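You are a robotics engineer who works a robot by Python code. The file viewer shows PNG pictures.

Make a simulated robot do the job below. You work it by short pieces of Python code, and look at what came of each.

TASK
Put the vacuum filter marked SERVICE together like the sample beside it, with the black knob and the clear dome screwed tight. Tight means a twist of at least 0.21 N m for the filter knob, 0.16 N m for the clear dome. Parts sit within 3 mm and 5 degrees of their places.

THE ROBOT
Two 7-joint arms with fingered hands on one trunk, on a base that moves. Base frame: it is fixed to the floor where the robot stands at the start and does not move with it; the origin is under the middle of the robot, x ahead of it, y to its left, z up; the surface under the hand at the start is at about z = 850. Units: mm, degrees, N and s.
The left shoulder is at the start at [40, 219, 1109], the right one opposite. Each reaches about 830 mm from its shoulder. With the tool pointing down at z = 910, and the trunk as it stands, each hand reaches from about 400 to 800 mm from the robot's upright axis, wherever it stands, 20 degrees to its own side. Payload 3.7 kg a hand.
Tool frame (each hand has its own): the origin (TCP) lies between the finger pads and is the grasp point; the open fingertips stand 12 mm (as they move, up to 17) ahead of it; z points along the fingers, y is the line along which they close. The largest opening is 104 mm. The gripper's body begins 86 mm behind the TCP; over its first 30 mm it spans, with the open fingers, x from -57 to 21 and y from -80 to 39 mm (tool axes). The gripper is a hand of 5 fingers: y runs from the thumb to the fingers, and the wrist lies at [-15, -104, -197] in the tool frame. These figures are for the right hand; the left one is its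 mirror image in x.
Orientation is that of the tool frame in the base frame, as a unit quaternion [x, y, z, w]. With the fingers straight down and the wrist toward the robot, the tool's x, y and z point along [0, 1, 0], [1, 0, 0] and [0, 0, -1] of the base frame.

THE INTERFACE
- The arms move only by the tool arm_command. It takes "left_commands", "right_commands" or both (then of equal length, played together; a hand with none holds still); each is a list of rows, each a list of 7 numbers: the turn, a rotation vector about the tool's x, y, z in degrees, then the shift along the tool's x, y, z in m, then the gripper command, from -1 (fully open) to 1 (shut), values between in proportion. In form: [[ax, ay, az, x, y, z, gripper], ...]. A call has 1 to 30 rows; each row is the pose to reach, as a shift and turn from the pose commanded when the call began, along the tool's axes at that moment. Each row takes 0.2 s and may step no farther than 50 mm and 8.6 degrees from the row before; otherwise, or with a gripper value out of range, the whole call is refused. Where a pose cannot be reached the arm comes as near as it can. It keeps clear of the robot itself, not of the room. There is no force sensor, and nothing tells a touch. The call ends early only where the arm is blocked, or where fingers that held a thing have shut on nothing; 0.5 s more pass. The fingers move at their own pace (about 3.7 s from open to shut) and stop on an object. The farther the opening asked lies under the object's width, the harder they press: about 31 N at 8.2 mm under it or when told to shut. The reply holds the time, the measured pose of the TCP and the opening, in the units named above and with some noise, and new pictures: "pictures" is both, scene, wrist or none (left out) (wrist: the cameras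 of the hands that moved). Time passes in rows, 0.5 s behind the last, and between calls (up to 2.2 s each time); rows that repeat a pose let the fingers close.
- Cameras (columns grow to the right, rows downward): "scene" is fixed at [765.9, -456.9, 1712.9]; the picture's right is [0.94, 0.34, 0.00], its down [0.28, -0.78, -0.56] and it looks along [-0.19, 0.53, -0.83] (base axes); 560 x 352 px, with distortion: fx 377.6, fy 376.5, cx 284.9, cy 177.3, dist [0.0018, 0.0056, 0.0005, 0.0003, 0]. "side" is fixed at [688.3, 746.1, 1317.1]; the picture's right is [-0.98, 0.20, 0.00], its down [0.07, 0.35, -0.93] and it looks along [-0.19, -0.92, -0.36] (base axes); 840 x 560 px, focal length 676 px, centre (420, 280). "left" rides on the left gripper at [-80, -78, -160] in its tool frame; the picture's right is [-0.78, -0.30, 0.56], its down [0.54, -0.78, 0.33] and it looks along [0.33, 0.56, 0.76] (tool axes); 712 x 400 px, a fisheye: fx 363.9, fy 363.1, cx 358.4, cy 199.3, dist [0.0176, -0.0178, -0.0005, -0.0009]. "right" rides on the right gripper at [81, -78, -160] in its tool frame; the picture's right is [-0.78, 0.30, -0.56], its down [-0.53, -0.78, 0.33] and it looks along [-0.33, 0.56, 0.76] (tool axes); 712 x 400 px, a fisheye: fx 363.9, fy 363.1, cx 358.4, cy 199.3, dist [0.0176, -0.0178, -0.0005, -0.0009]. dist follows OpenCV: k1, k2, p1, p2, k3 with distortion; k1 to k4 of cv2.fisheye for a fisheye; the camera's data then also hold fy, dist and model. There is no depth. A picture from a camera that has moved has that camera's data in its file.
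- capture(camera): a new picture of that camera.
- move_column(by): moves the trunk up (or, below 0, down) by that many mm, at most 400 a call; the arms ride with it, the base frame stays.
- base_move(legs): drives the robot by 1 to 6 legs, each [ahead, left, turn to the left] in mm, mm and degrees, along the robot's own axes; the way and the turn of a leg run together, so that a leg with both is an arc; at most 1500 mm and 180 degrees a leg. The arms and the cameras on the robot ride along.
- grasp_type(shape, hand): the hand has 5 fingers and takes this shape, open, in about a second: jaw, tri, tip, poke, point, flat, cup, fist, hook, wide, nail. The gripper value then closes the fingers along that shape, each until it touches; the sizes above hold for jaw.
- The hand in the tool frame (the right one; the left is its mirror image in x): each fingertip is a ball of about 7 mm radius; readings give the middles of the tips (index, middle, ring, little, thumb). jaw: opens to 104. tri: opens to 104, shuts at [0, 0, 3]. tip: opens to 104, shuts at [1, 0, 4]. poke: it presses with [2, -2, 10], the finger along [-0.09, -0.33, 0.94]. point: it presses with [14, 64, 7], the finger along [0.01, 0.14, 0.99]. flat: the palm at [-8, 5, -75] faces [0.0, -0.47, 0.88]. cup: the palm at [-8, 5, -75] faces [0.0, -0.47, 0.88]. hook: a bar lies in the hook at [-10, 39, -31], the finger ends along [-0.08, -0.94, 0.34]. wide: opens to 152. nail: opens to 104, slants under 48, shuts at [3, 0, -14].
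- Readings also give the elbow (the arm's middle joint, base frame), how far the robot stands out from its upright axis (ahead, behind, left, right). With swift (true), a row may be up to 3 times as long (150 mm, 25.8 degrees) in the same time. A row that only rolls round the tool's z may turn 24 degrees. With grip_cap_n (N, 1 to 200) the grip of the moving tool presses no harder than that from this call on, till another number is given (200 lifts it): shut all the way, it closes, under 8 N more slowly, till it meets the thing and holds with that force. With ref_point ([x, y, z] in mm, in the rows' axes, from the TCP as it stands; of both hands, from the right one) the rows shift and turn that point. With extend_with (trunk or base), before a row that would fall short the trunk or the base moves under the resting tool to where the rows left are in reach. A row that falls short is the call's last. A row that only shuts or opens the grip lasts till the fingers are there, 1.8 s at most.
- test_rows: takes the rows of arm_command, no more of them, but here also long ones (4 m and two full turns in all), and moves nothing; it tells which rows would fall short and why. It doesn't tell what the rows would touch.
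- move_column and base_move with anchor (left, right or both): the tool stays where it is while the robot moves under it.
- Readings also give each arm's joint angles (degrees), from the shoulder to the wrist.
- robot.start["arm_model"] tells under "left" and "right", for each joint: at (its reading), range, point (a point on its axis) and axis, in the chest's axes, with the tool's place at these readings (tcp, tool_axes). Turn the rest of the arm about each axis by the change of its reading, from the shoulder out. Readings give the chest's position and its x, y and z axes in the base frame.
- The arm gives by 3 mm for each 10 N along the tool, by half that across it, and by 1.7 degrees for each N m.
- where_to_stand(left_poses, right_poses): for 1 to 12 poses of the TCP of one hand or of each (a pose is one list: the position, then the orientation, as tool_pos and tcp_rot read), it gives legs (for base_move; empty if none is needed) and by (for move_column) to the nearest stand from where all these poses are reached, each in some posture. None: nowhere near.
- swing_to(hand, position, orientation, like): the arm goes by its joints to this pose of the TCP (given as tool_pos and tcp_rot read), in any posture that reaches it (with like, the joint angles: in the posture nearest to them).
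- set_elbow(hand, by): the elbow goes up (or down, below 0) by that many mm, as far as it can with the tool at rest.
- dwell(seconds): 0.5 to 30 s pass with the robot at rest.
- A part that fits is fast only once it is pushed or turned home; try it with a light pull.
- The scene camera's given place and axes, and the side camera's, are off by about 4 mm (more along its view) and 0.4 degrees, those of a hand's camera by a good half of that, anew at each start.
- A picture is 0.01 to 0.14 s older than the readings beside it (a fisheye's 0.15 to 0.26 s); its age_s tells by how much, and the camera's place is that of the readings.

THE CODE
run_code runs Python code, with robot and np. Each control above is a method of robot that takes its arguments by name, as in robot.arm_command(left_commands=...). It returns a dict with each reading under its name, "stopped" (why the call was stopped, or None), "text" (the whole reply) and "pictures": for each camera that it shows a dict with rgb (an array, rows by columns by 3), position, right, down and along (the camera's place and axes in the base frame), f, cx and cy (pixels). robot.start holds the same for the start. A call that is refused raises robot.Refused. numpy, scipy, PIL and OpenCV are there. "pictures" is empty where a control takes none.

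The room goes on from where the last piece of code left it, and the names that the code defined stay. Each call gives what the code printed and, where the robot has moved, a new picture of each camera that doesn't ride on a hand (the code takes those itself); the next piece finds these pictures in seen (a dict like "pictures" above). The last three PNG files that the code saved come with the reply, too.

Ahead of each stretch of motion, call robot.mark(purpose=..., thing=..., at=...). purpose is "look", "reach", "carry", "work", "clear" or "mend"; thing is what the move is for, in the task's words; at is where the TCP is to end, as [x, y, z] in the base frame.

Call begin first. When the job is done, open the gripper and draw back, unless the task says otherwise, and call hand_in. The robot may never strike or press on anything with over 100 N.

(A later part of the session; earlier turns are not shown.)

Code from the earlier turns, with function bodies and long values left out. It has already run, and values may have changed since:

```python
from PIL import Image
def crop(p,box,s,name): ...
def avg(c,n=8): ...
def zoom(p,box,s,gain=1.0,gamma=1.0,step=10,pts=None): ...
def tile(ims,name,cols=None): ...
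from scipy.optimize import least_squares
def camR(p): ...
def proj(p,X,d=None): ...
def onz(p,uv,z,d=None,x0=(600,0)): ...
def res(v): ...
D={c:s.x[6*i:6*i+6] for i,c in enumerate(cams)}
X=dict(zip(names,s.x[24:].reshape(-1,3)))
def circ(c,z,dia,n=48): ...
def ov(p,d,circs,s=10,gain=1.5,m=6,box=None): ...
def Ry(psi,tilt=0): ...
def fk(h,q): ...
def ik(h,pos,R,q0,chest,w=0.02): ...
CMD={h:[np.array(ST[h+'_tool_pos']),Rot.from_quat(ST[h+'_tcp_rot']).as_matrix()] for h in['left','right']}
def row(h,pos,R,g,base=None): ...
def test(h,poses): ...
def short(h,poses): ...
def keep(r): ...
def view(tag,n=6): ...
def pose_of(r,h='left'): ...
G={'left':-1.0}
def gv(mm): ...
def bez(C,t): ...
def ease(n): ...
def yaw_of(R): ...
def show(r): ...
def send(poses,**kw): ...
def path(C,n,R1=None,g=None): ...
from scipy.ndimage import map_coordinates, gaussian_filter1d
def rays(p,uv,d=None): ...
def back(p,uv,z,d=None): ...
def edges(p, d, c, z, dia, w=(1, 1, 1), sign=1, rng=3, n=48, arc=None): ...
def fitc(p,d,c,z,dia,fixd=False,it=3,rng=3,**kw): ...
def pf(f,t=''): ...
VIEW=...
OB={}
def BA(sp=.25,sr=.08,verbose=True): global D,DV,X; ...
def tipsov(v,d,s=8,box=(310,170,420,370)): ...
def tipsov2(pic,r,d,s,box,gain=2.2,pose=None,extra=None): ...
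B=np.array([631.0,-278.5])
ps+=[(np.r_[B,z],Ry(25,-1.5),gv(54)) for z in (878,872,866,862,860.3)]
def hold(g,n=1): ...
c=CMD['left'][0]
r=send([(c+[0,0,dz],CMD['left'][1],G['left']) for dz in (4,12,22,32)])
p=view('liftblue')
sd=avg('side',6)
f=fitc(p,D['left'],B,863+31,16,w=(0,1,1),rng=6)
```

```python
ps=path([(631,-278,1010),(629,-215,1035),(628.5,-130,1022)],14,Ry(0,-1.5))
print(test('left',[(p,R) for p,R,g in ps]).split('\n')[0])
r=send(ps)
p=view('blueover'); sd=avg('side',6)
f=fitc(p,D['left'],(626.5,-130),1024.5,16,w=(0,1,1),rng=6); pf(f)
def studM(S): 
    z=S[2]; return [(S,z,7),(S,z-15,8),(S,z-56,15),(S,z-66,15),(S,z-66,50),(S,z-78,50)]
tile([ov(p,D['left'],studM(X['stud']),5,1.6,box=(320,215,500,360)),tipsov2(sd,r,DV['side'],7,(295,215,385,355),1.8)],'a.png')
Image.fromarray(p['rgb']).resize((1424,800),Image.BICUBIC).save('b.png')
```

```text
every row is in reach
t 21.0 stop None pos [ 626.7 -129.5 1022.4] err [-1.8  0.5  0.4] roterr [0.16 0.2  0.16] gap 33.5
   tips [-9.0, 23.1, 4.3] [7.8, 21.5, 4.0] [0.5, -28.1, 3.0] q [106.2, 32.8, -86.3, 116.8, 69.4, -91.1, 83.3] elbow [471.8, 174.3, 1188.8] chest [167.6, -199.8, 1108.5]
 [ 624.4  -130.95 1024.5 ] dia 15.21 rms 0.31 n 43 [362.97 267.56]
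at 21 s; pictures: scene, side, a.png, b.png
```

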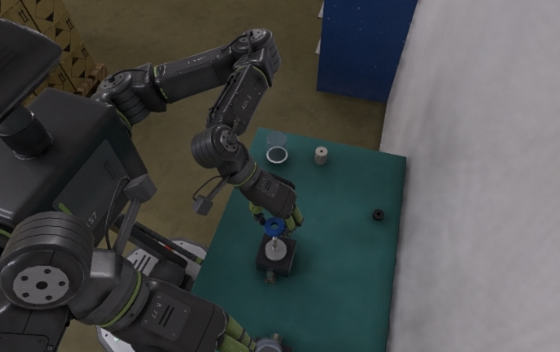

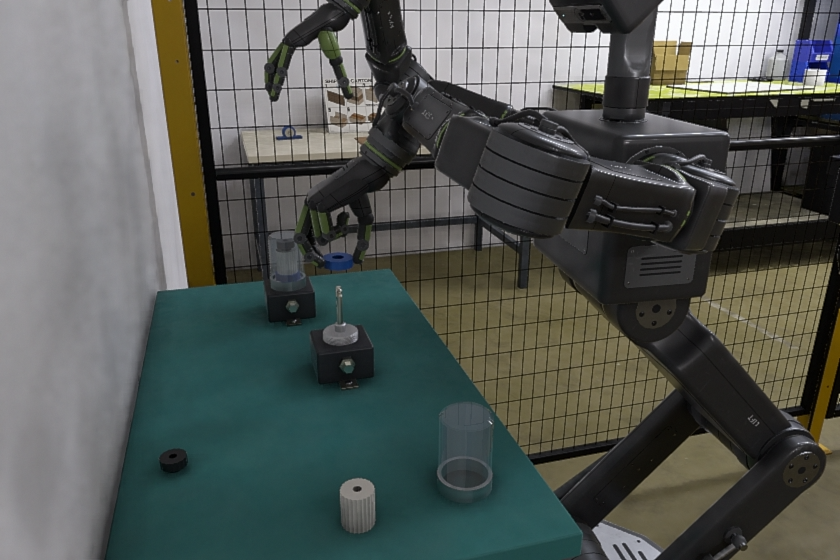

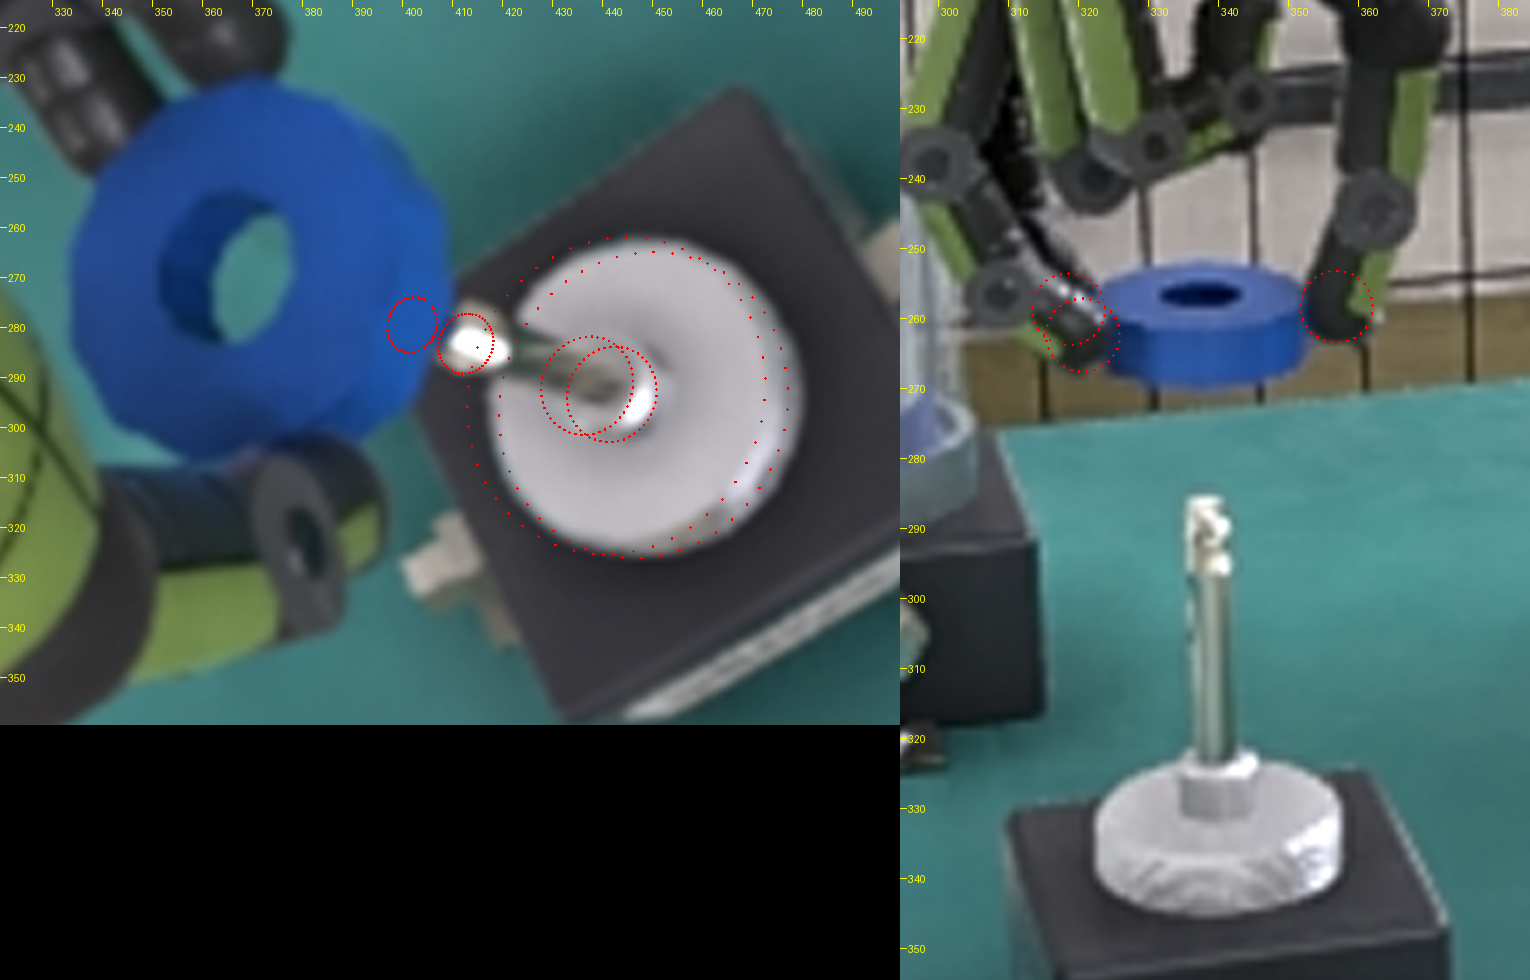

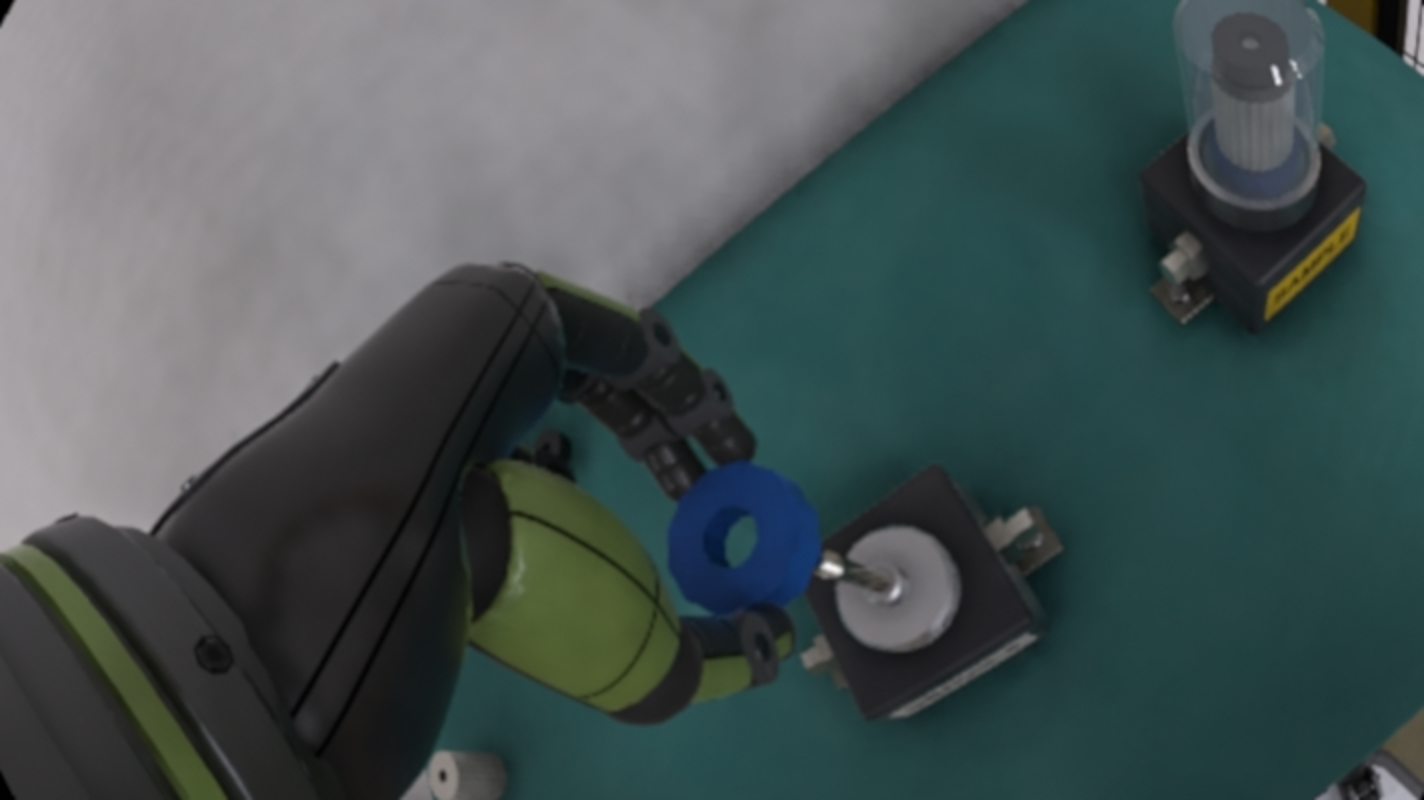

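```python
def fitcyl(p,d,c,zt,zb,dia,w=(1,1,1),sign=-1,skip=None,rng=4,fixd=False,dia_b=0,far=80,near=80):
    c=np.array(c[:2],float); az=np.degrees(np.arctan2(c[1]-p['position'][1],c[0]-p['position'][0]))
    for k in range(3):
        Et=edges(p,d,c,zt,dia,w,sign,rng if k==0 else 2,72,[(az-far,az-(skip or 0)),(az+(skip or 0),az+far)]); Eb=edges(p,d,c,zb,dia+dia_b,w,sign,rng if k==0 else 2,72,[(az+180-near,az+180+near)])
        Bp=np.vstack([back(p,Et,zt,d),back(p,Eb,zb,d)])[:,:2]; off=np.r_[np.zeros(len(Et)),np.full(len(Eb),dia_b/2)]
        s=least_squares(lambda q:np.linalg.norm(Bp-q[:2],axis=1)-off-(dia if fixd else q[2])/2,np.r_[c,dia],loss='soft_l1',f_scale=.15); c=s.x[:2]; dia=dia if fixd else s.x[2]
    zc=(zt+zb)/2
    return dict(c=np.r_[c,zc],dia=dia,rms=np.std(s.fun),n=len(Bp),uv=proj(p,np.r_[c,zc],d)[0],E=np.vstack([Et,Eb]))
def tri(lst):
    A=np.zeros((3,3)); b=np.zeros(3); L=[]
    for p,d,uv,*w in lst:
        o,W=rays(p,uv,d); W=W[0]; Mx=(np.eye(3)-np.outer(W,W)); k=w[0] if w else 1; A+=Mx*k; b+=k*Mx@o; L.append((Mx,o))
    x=np.linalg.solve(A,b); return x,[round(float(np.linalg.norm(Mx@(x-o))),2) for Mx,o in L]
VIEW['blueover']=('left',p); DV['blueover']=D['left']
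X['boss']=np.r_[X['stud'][:2],906.5]
for t in ['scene','side','R0','R1','start','stand','blueover']:
    f=fitcyl(VIEW[t][1],DV[t],X['stud'],912,901,49.5,skip=25,rng=5 if t=='blueover' else 2.5); pf(f,t); OB[('boss',t)]=f['uv']
f=fitc(p,D['left'],X['filter'],X['filter'][2],8,rng=3); pf(f,'filt'); OB[('filter','blueover')]=f['uv']
BA(sp=.7,sr=.1)
sc=avg('scene',8); sd=avg('side',8); pr=avg('right',6)
fs=fitc(sc,DV['scene'],X['stud'],1024.5,15,w=(0,-1,1),rng=2.5); fd=fitc(sd,DV['side'],X['stud'],1024.5,15.5,w=(0,1,1),rng=2); pf(fs,'scene'); pf(fd,'side')
fs2=fitcyl(sc,DV['scene'],X['stud'],1024.5,1012.5,40,w=(0,-1,1),rng=2.5); pf(fs2,'scene outline')
print(tri([(sc,DV['scene'],fs['uv']),(sd,DV['side'],fd['uv'])]), tri([(sc,DV['scene'],fs['uv']),(sd,DV['side'],fd['uv']),(p,DV['blueover'],(363.7,267.8),2)]))
tile([zoom(sc,(255,205,295,265),14,2,pts=np.vstack([fs['E'],fs2['E']])),zoom(sd,(315,245,365,305),14,1.5,pts=fd['E'])],'a.png')
```

```text
scene [ 626.55 -129.99  906.5 ] dia 47.94 rms 1.14 n 54 [275.4  249.34]
side [ 625.89 -131.32  906.5 ] dia 49.46 rms 0.55 n 54 [340.25 333.97]
R0 [ 625.85 -130.38  906.5 ] dia 49.07 rms 0.38 n 54 [233.38 186.95]
R1 [ 625.61 -130.29  906.5 ] dia 49.12 rms 0.21 n 54 [ 47.25 204.17]
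start [ 625.78 -130.31  906.5 ] dia 49.47 rms 0.17 n 54 [680.84  85.82]
stand [ 625.76 -130.06  906.5 ] dia 49.03 rms 0.30 n 54 [646.76 285.92]
blueover [ 625.35 -132.81  906.5 ] dia 48.74 rms 0.28 n 54 [448.25 294.31]
filt [639.49 191.29 891.56] dia 6.78 rms 0.13 n 48 [220.95 387.58]
chi2 30.047905315519444 53
scene [-0.25 -2.17 -1.55  0.02  0.14  0.1 ] [2.29 2.29 1.81 0.14 0.15 0.13]
side [-0.38 -1.79  2.07  0.14 -0.03  0.03] [1.82 2.02 1.99 0.12 0.1  0.15]
left [ 0.89  1.28  2.27 -0.05  0.06  0.  ] [1.31 1.26 1.22 0.11 0.11 0.09]
right [ 0.93 -0.61 -0.82 -0.11  0.03  0.16] [1.28 1.31 1.28 0.12 0.12 0.11]
blue [ 696.79 -233.16  863.86] [1.43 1.39 1.65]
boss [ 626.04 -130.87  906.2 ] [1.37 1.34 1.48]
dring [520.54 158.5  865.65] [1.49 1.47 1.54]
filter [640.15 193.94 891.05] [1.46 1.44 1.47]
knob [832.49  65.9  867.74] [1.5  1.45 1.59]
smknob [ 695.07 -354.99  981.99] [1.55 1.52 1.73]
stud [ 626.71 -130.84  978.84] [1.32 1.32 1.43]
{}
scene [ 625.97 -130.68 1024.5 ] dia 13.60 rms 0.28 n 48 [273.99 225.68]
side [ 625.43 -124.14 1024.5 ] dia 15.26 rms 0.31 n 48 [337.49 256.64]
scene outline [ 624.82 -129.83 1018.5 ] dia 39.00 rms 1.00 n 64 [273.68 226.51]
(array([ 625.29, -129.73, 1022.55]), [0.28, 0.28]) (array([ 625.33, -129.08, 1022.83]), [0.77, 0.26, 0.36])
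at 21 s; pictures: a.png
```

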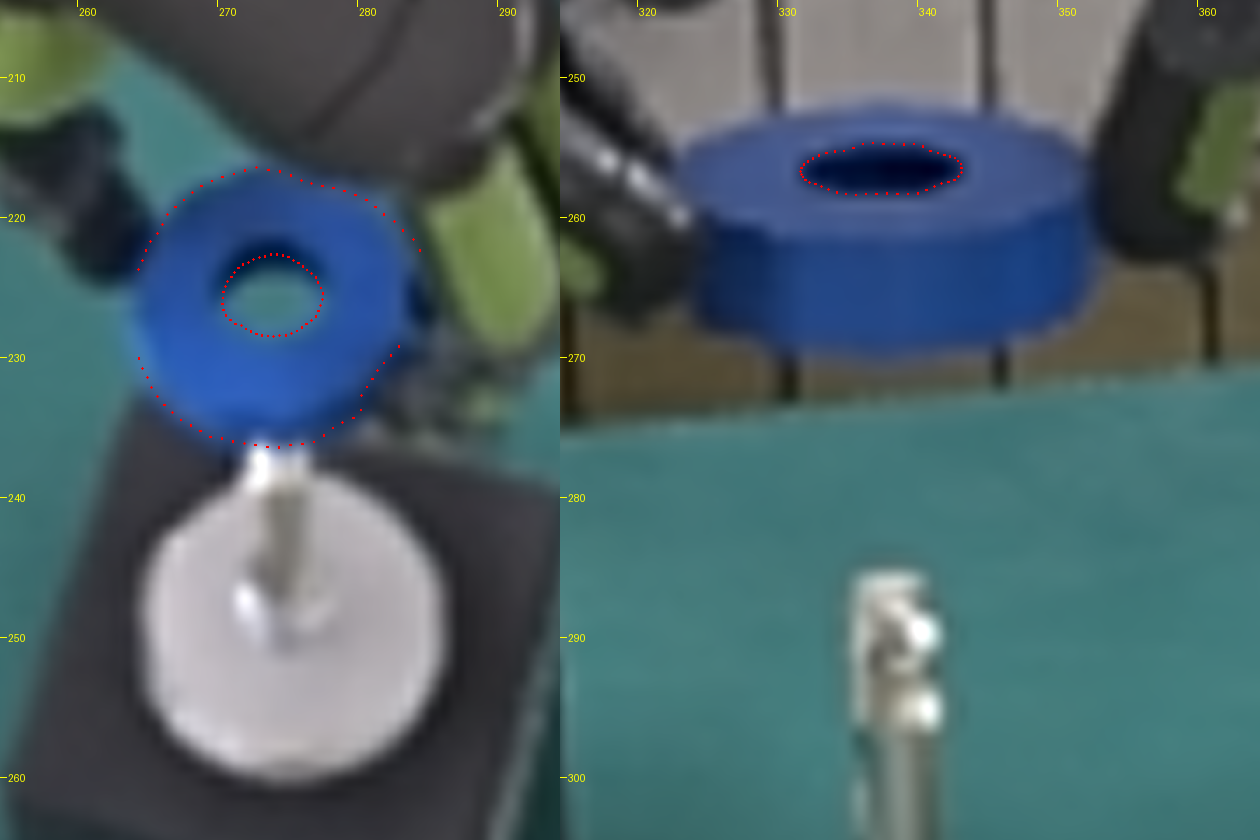

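```python
r=send(path([(629.3,-131.8,1000),(629.3,-131.8,975),(629.3,-131.8,937)],8))
p=view('bluelow'); sd=avg('side',8); sc=avg('scene',8)
fd=fitc(sd,DV['side'],X['stud'],938,15.5,w=(0,1,1),rng=2)
tile([zoom(p,(320,210,440,330),7,1.8),ov(sd,DV['side'],[(X['boss'],938,16),(X['boss'],938,40),(X['boss'],926,40),(X['boss'],978.5,7)],11,1.5,box=(315,275,365,350))],'a.png')
```

```text
t 23.1 stop None pos [ 630.2 -132.6  939.2] err [ 0.9 -0.8  2.2] roterr [0.16 0.2  0.16] gap 35.7
   tips [-9.0, 23.1, 4.3] [8.0, 22.5, 4.3] [0.1, -27.7, 2.8] q [98.0, 32.6, -93.4, 119.5, 57.7, -86.2, 89.0] elbow [480.6, 174.7, 1148.8] chest [167.6, -199.7, 1108.3]
at 23 s; pictures: scene, side, a.png
```

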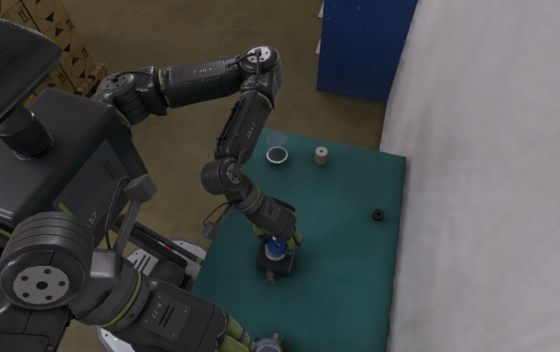

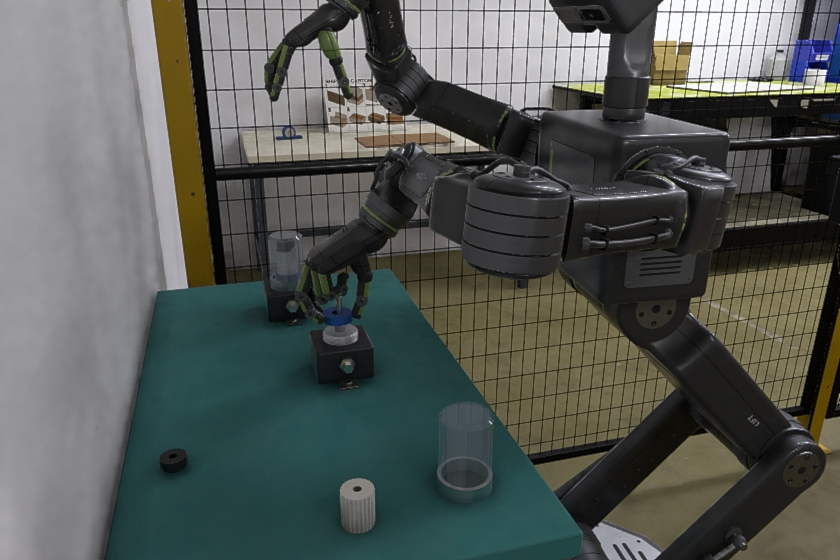

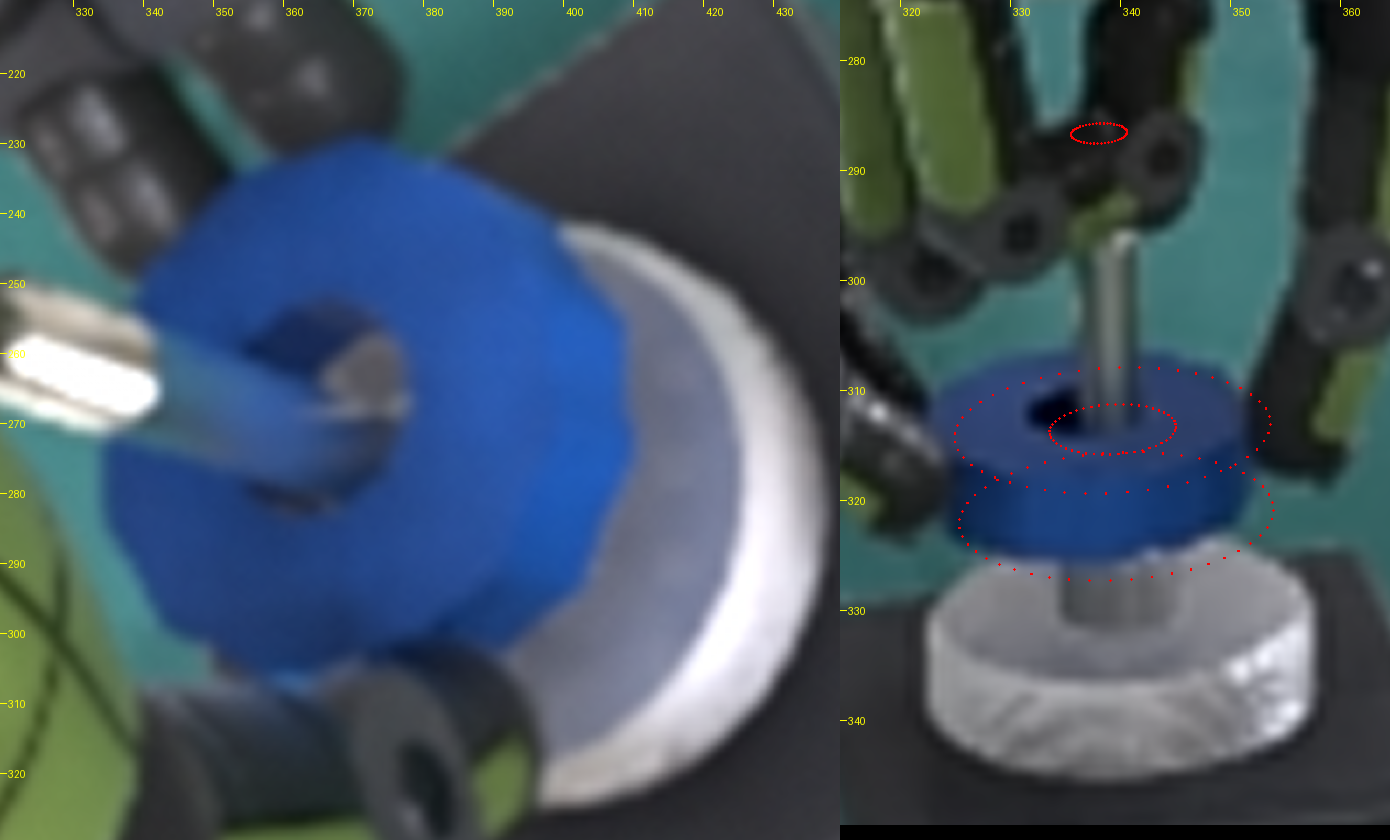

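```python
def shift_between(a,b,box,guess=(0,0),w=(1,1,1),mask=None):
    A=a['rgbf']@np.array(w,float); Bm=b['rgbf']@np.array(w,float); x0,y0,x1,y1=box
    yy,xx=np.mgrid[y0:y1,x0:x1]; m=np.ones(xx.shape,bool) if mask is None else mask
    xx=xx[m];yy=yy[m]; t=A[yy,xx]
    s=least_squares(lambda q:q[2]*map_coordinates(Bm,[yy+q[1],xx+q[0]],order=1)+q[3]-t,[guess[0]+.01,guess[1]+.01,1,0],diff_step=None,loss='soft_l1',f_scale=5)
    return s.x[:2]
def fitarc(p,d,c,z,dia,arc,w=(1,1,1),sign=-1,rng=5): return fitc(p,d,c,z,dia,fixd=True,arc=arc,w=w,sign=sign,rng=rng,n=96)
fb=fitarc(p,D['left'],X['boss'],900.7,49.2,[(170,290)]); pf(fb,'boss in hand cam')
off=X['boss'][:2]-fb['c'][:2]; print('cam offset',off)
fs=fitcyl(sc,DV['scene'],(629,-132),940,928,40,w=(-1,0,1),rng=2.5); pf(fs,'scene')
fd=fitcyl(sd,DV['side'],(629,-132),940,928,40,w=(0,-1,1),rng=2.5); pf(fd,'side')
for z in (939,940,941): print(z, back(p,(363.7,267.8),z,D['left'])[0][:2]+off, back(sc,fs['uv'],z-6,DV['scene'])[0],back(sd,(337.2,312.0),z,DV['side'])[0])
tile([zoom(p,(300,210,450,340),6,1.8,pts=np.vstack([fb['E'],[(363.7,267.8)]])),zoom(sc,(255,225,295,265),14,2,pts=fs['E'])],'a.png')
```

```text
boss in hand cam [ 625.44 -130.46  900.7 ] dia 49.20 rms 0.29 n 32 [399.6 284.8]
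cam offset [ 0.59 -0.42]
scene [ 628.58 -133.02  934.  ] dia 38.22 rms 1.33 n 54 [275.64 245.5 ]
side [ 629.31 -133.1   934.  ] dia 40.75 rms 0.92 n 63 [337.   315.74]
939 [ 628.89 -131.41] [ 628.41 -132.61  933.  ] [ 628.67 -134.68  939.  ]
940 [ 628.37 -131.94] [ 628.58 -133.02  934.  ] [ 628.82 -132.37  940.  ]
941 [ 627.86 -132.46] [ 628.76 -133.43  935.  ] [ 628.98 -130.05  941.  ]
at 23 s; pictures: a.png
```

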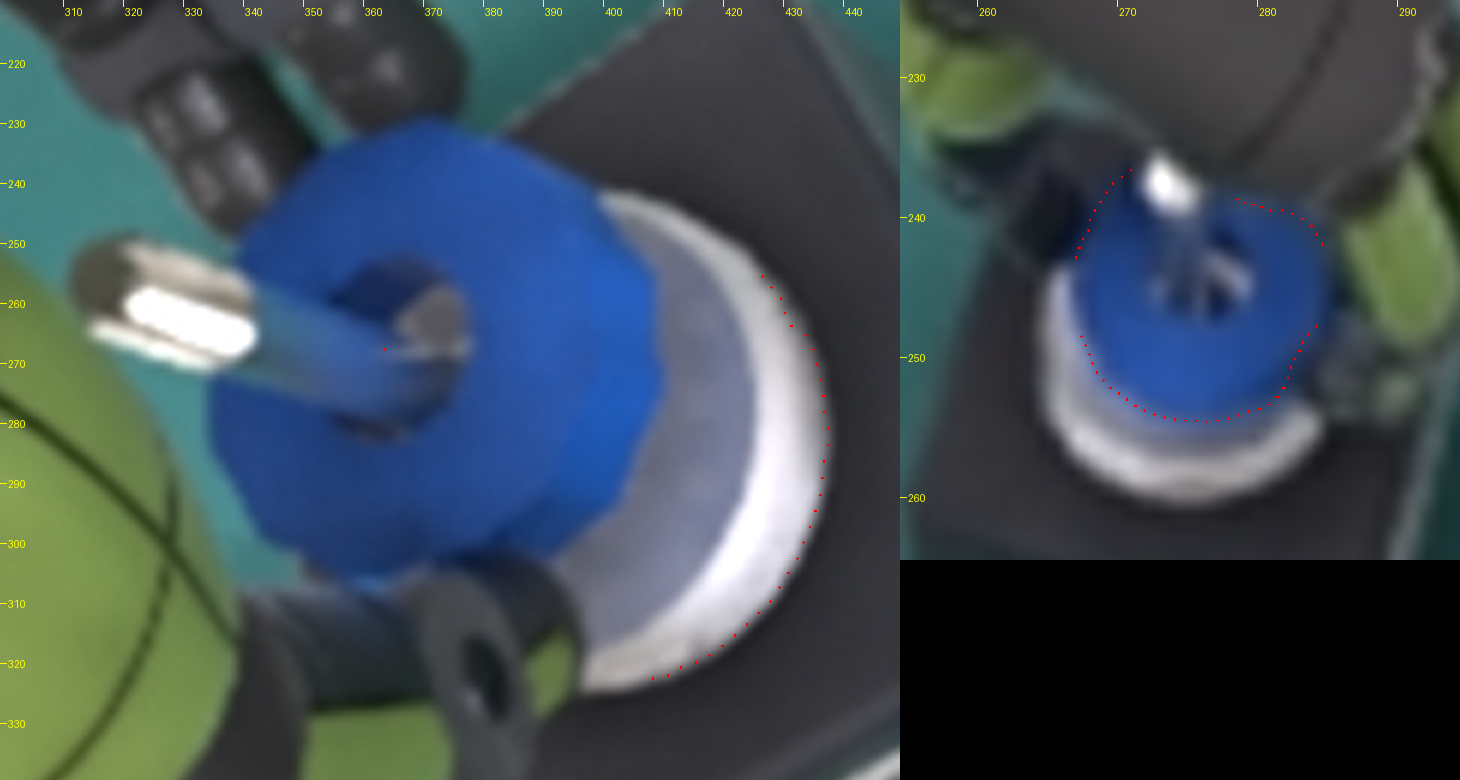

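```python
c=CMD['left'][0]
r=send(path([c+[-2.6,1.4,-1],c+[-2.7,1.5,-5]],3))
p=view('bluelow2'); sd=avg('side',8); sc=avg('scene',8)
def blue_meas(z):
    fb=fitarc(p,D['left'],X['boss'],900.7,49.2,[(170,290)]); off=X['boss'][:2]-fb['c'][:2]; print('cam offset',off)
    fd=fitcyl(sd,DV['side'],X['boss'],z,z-12,40,w=(0,-1,1),rng=2.5); pf(fd,'side')
    for zz in (z-1,z,z+1): print(zz, back(p,(363.7,267.8),zz,D['left'])[0][:2]+off,back(sd,fd['uv'],zz-6,DV['side'])[0])
    tile([zoom(p,(300,210,440,330),6,1.8,pts=[(363.7,267.8)]),ov(sd,DV['side'],[(X['boss'],z,16),(X['boss'],z,40),(X['boss'],z-12,40),(X['boss'],978.5,7)],11,1.5,box=(315,285,365,350))],'a.png')
blue_meas(935)
```

```text
t 24.2 stop None pos [ 627.  -129.6  933.9] err [0.4 0.7 1.9] roterr [0.16 0.2  0.16] gap 34.5
   tips [-9.0, 23.1, 4.3] [8.1, 22.1, 4.2] [0.7, -29.7, 3.0] q [97.4, 33.1, -93.8, 120.4, 56.9, -86.1, 89.5] elbow [477.8, 173.7, 1144.1] chest [167.6, -199.7, 1108.3]
cam offset [-0.15  0.45]
side [ 625.66 -128.49  929.  ] dia 39.32 rms 0.72 n 64 [340.04 320.09]
934 [ 625.87 -129.35] [ 625.5  -130.74  928.  ]
935 [ 625.35 -129.87] [ 625.66 -128.49  929.  ]
936 [ 624.84 -130.39] [ 625.82 -126.25  930.  ]
at 24 s; pictures: scene, side, a.png
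```

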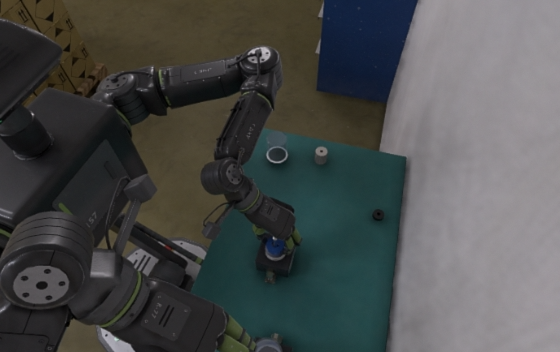

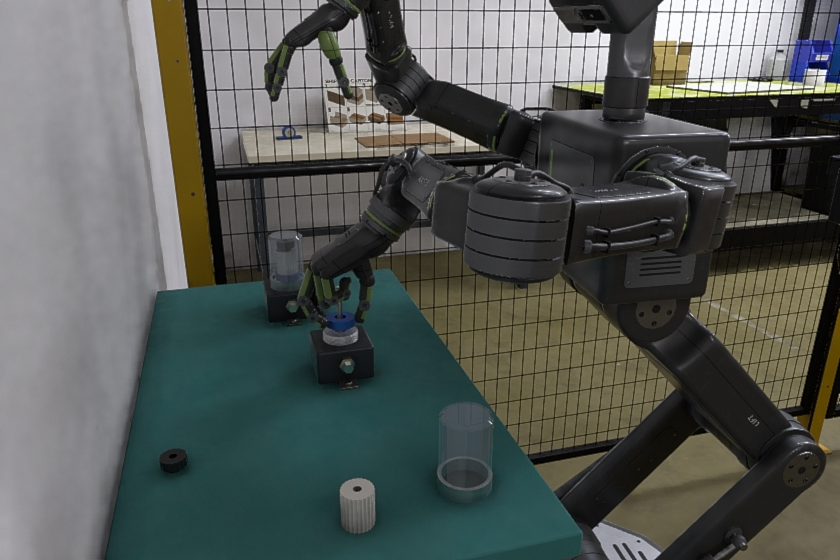

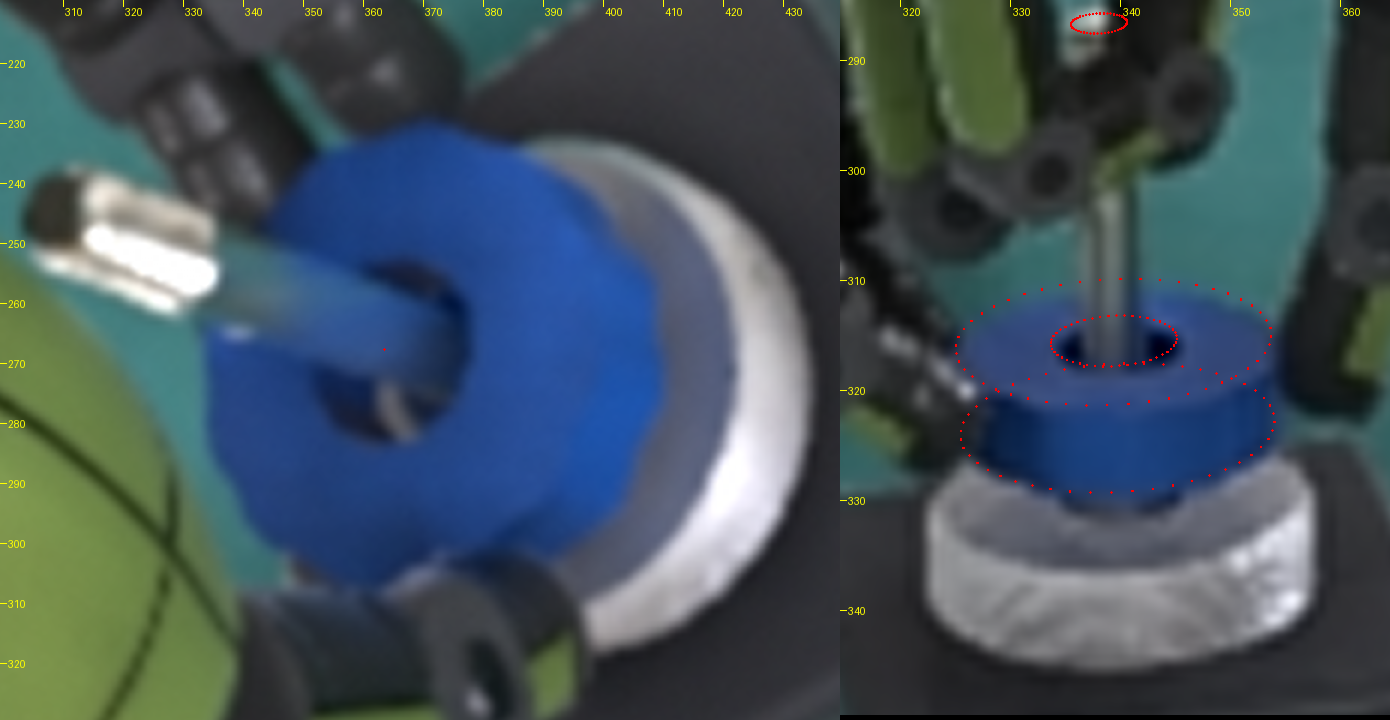

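```python
c=CMD['left'][0]; R_=CMD['left'][1]
r=send([(c+d,R_,G['left']) for d in ([.3,-.8,-.3],[.4,-.9,-2],[.4,-.9,-4.5])])
p=view('bluelow3'); sd=avg('side',8)
blue_meas(930)
```

```text
t 26.1 stop None pos [ 627.  -132.1  928.2] err [ 0.  -0.9  0.7] roterr [0.32 0.04 0.33] gap 34.3
   tips [-9.0, 23.1, 4.3] [9.7, 23.5, 4.6] [0.5, -27.9, 3.4] q [96.8, 32.7, -94.1, 120.5, 56.0, -86.2, 90.1] elbow [483.8, 172.8, 1140.2] chest [167.7, -199.6, 1108.3]
cam offset [-0.76 -1.05]
side [ 625.39 -129.52  924.  ] dia 39.14 rms 0.63 n 63 [340.32 323.03]
929 [ 625.58 -130.7 ] [ 625.24 -131.74  923.  ]
930 [ 625.06 -131.22] [ 625.39 -129.52  924.  ]
931 [ 624.55 -131.75] [ 625.55 -127.3   925.  ]
at 26 s; pictures: scene, side, a.png
```

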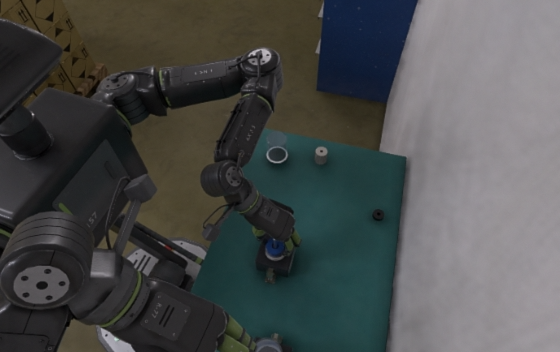

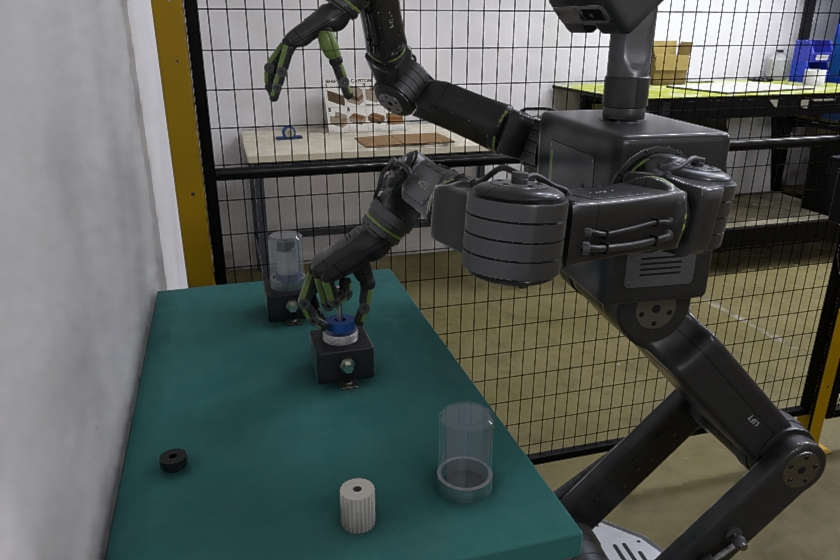

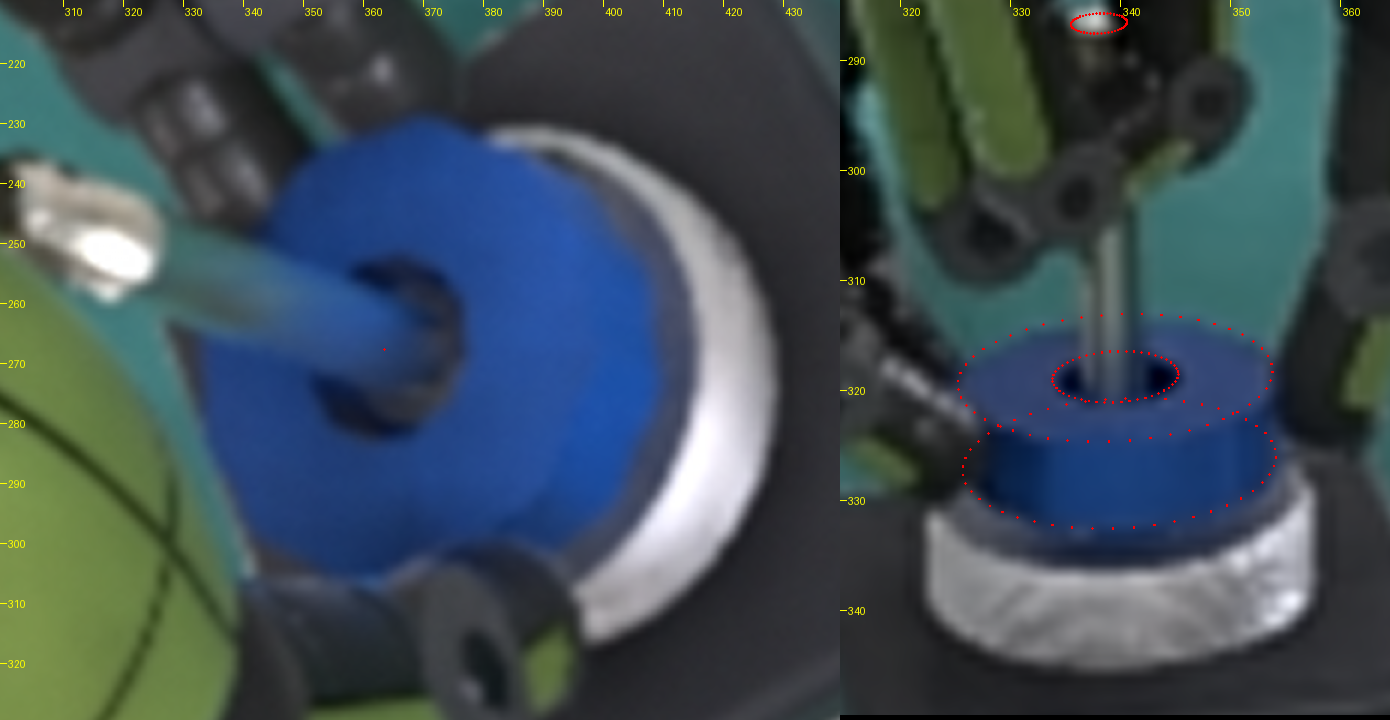

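```python
c=CMD['left'][0]
r=send([(c+d,R_,G['left']) for d in ([.2,0,-2.5],[.3,0,-5],[.3,0,-6.8])])
p=view('bluehome'); sd=avg('side',8)
blue_meas(924)
```

```text
t 27.2 stop None pos [ 626.4 -132.1  923.5] err [-0.9 -0.9  2.8] roterr [ 0.16 -0.12  0.33] gap 33.9
   tips [-9.0, 23.1, 4.3] [9.2, 21.5, 4.1] [-0.5, -27.7, 3.9] q [96.0, 32.8, -94.6, 120.4, 55.0, -85.7, 90.3] elbow [483.2, 174.3, 1137.5] chest [167.3, -199.7, 1108.3]
cam offset [-1.49 -1.25]
side [ 626.05 -133.43  918.  ] dia 41.28 rms 0.77 n 62 [339.78 325.81]
923 [ 626.48 -130.73] [ 625.9  -135.62  917.  ]
924 [ 625.97 -131.25] [ 626.05 -133.43  918.  ]
925 [ 625.45 -131.77] [ 626.21 -131.23  919.  ]
at 27 s; pictures: scene, side, a.png
```

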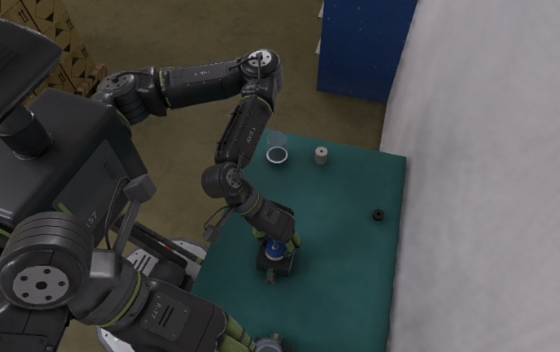

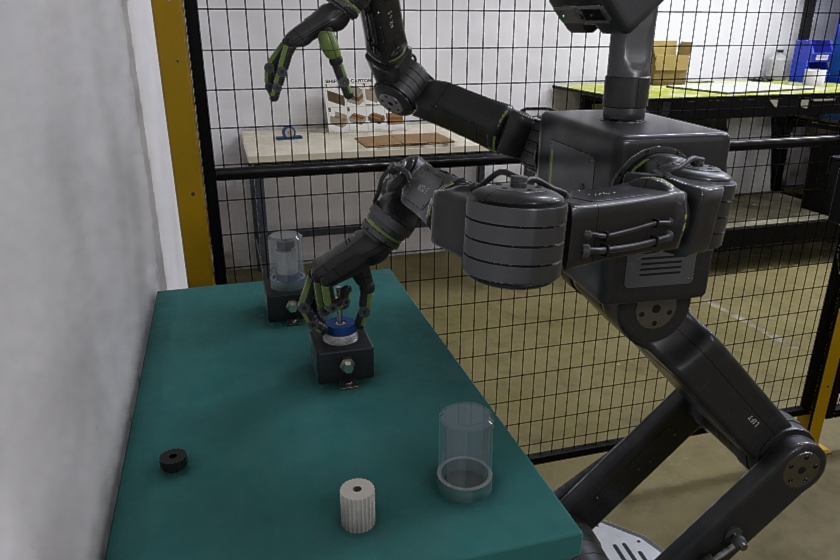

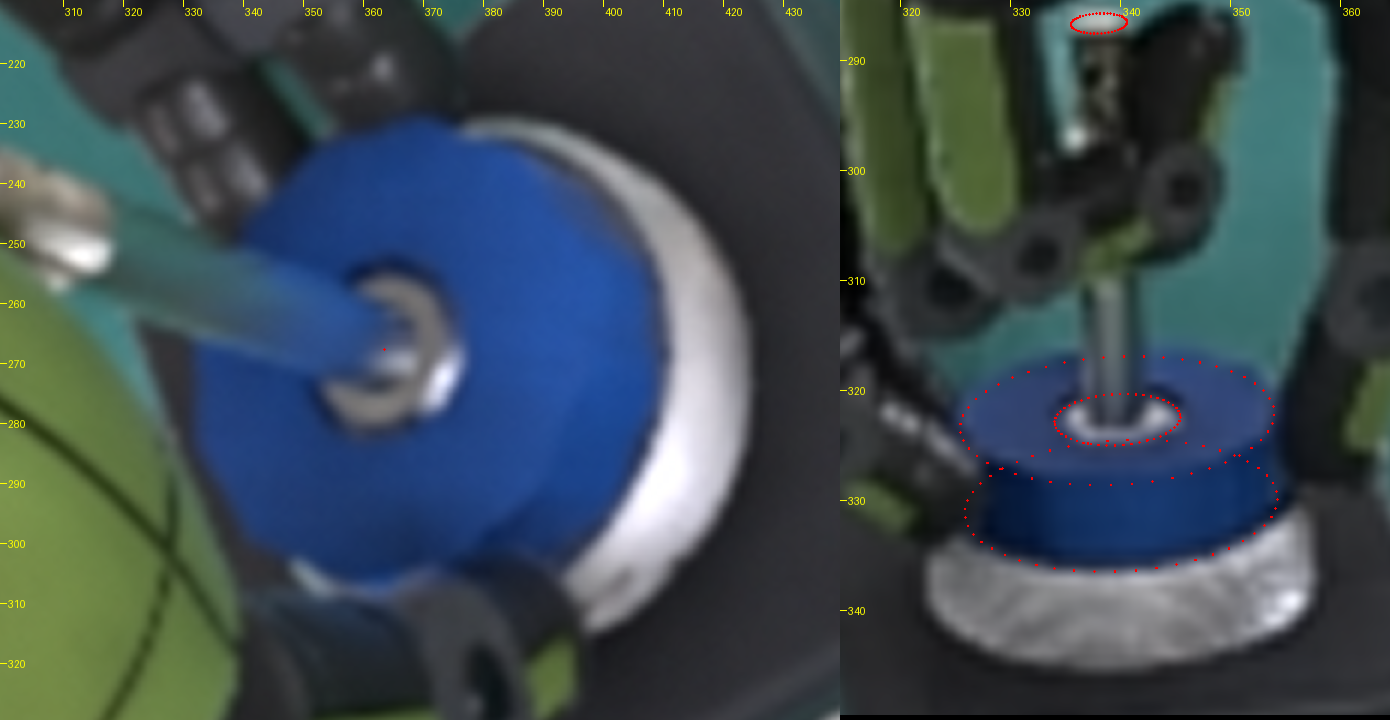

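```python
c=CMD['left'][0]
robot.mark(purpose='clear',thing='blue disc',at=[627,-128,995])
ps=hold(gv(54))+[(c+[0,dy,dz],R_,gv(54)) for dy,dz in ((0,6),(0,22),(1,46),(5,74))]
r=send(ps)
robot.mark(purpose='reach',thing='white filter element',at=[641.3,193.6,876])
ps=path([(630,-60,1030),(641,194,1010),(641.3,193.6,905)],13)[:-1]
ps+=[(np.array([641.3,193.6,z]),R_,gv(54)) for z in (903,890,881,876)]
print(test('left',[(p_,R) for p_,R,g in ps]).split('\n')[0]); print(np.array([q[0] for q in ps])[-7:])
r=send(ps)
p=view('atfilter'); sd=avg('side',6)
f=fitc(p,D['left'],X['filter'],891,8.4,rng=5); pf(f)
tile([tipsov2(p,r,D['left'],6,(300,185,420,345),1.6),tipsov2(sd,r,DV['side'],6,(300,440,420,545),1.8)],'a.png')
tile([ov(sd,DV['side'],[(X['boss'],924.5,16),(X['boss'],924.5,40),(X['boss'],912.5,40),(X['boss'],978.5,7)],11,1.5,box=(315,280,365,350))],'b.png')
```

```text
t 29.5 stop None pos [ 625.9 -125.3  997.3] err [-1.4  0.9  2.6] roterr [0.24 0.12 0.17] gap 54.2
   tips [-8.0, 34.6, 4.2] [9.3, 33.1, 3.8] [-0.8, -34.5, 2.8] q [103.9, 33.6, -88.5, 118.8, 66.2, -89.4, 85.2] elbow [472.4, 176.9, 1172.0] chest [167.2, -199.6, 1108.2]
every row is in reach
[[640.39 175.54 949.58]
 [640.97 187.71 931.6 ]
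 [641.23 192.66 916.12]
 [641.3  193.6  903.  ]
 [641.3  193.6  890.  ]
 [641.3  193.6  881.  ]
 [641.3  193.6  876.  ]]
t 33.7 stop None pos [640.3 193.6 879.4] err [-1.   0.   3.4] roterr [-0.08  0.12 -0.  ] gap 54.2
   tips [-8.0, 34.6, 4.2] [9.3, 33.1, 3.8] [-0.8, -34.5, 2.8] q [85.1, 82.7, -91.1, 111.6, 64.8, -52.2, 37.8] elbow [265.4, 330.7, 1103.7] chest [167.4, -198.3, 1108.7]
 [641.57 194.52 891.  ] dia 8.53 rms 0.08 n 48 [348.17 261.01]
at 34 s; pictures: scene, side, a.png, b.png
```

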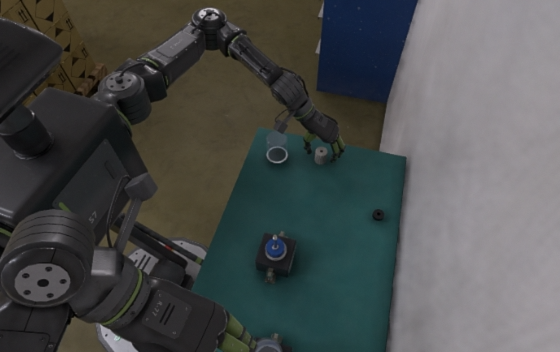

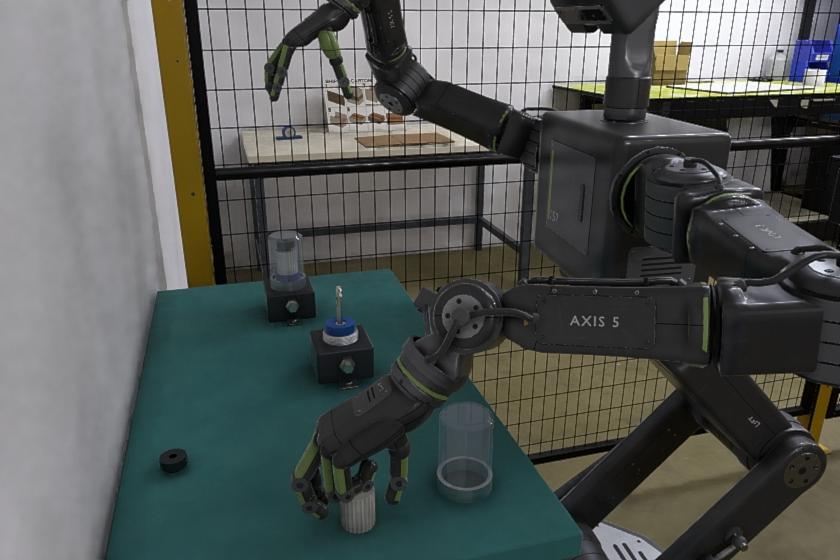

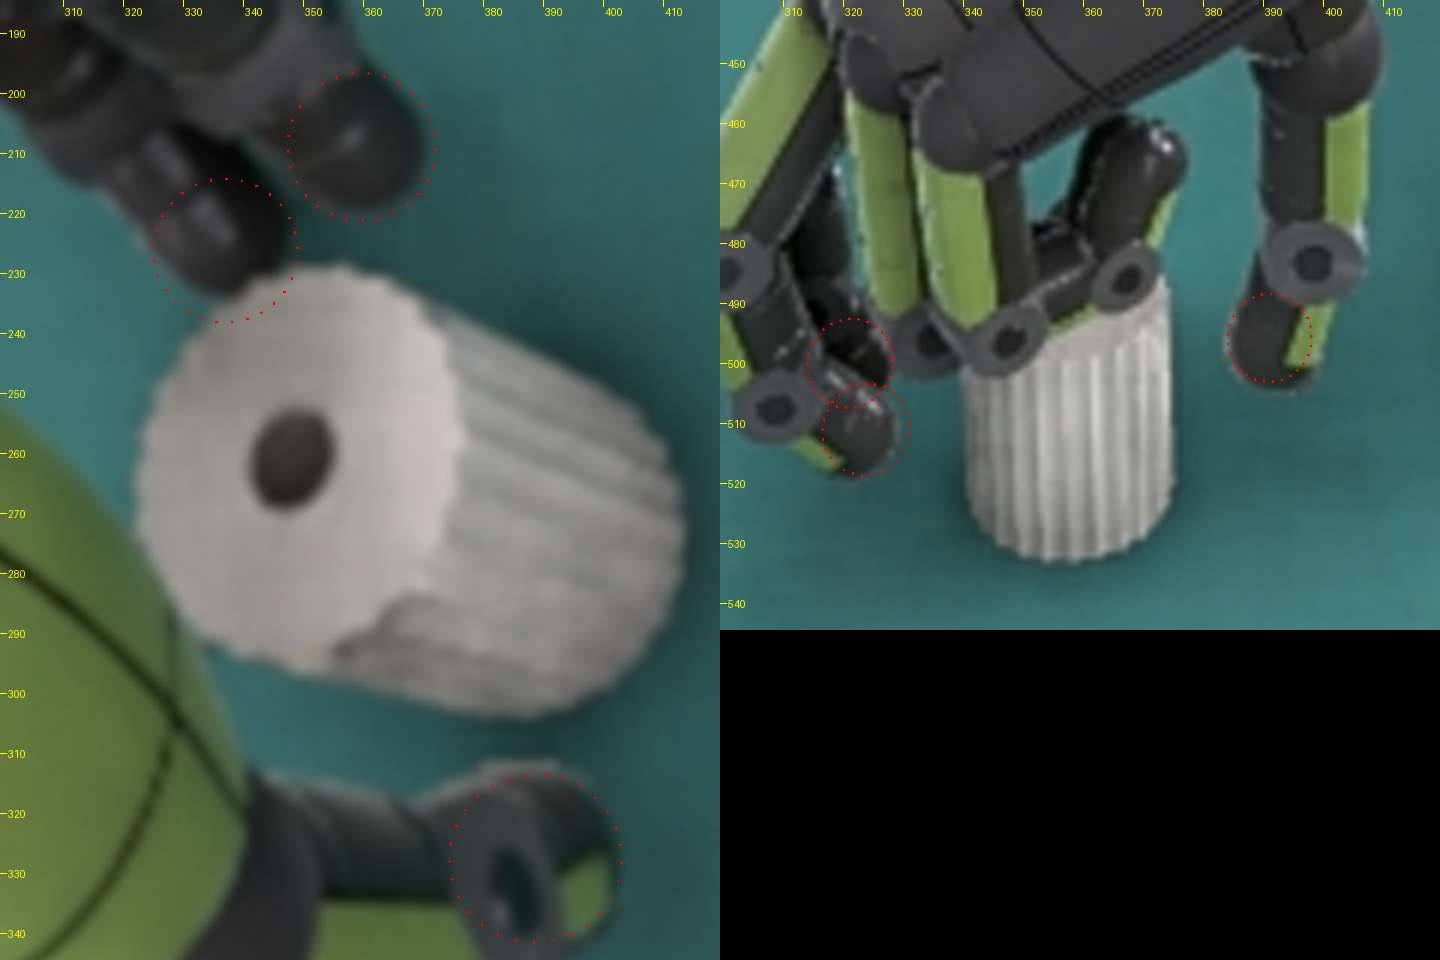

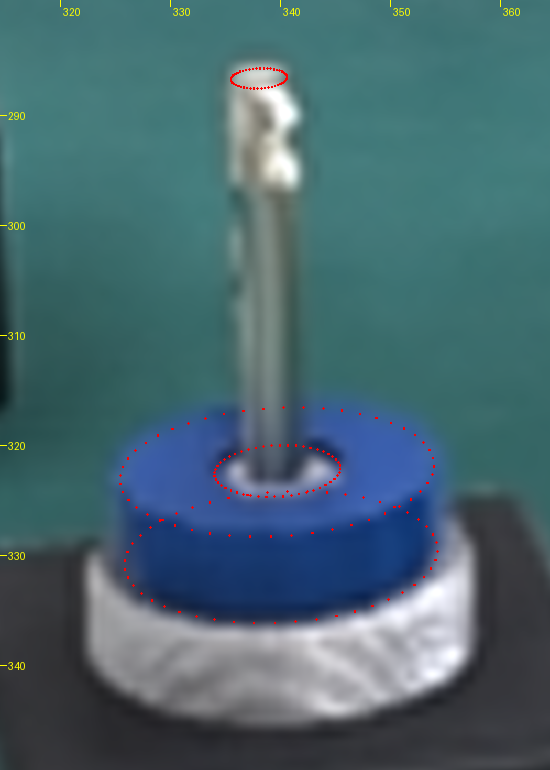

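```python
r=send(hold(gv(26)),grip_cap_n=7)
p=view('gripfilter'); sd=avg('side',6)
f=fitc(p,D['left'],X['filter'],891,8.4,rng=6); pf(f)
tile([tipsov2(p,r,D['left'],6,(300,185,420,345),1.6),tipsov2(sd,r,DV['side'],6,(300,440,420,545),1.8,extra=np.vstack([circ(X['filter'],891,34),circ(X['filter'],851,34)]))],'a.png')
```

```text
t 35.0 stop None pos [640.4 193.4 879.5] err [-0.9 -0.2  3.5] roterr [-0.08  0.12 -0.  ] gap 25.9
   tips [-8.0, 18.8, 4.7] [8.7, 19.9, 3.7] [0.3, -23.0, 3.2] q [85.1, 82.7, -91.1, 111.6, 64.8, -52.2, 37.8] elbow [265.4, 330.7, 1103.7] chest [167.4, -198.3, 1108.7]
 [641.98 194.82 891.  ] dia 8.48 rms 0.07 n 48 [347.17 260.89]
at 35 s; pictures: scene, side, a.png
```

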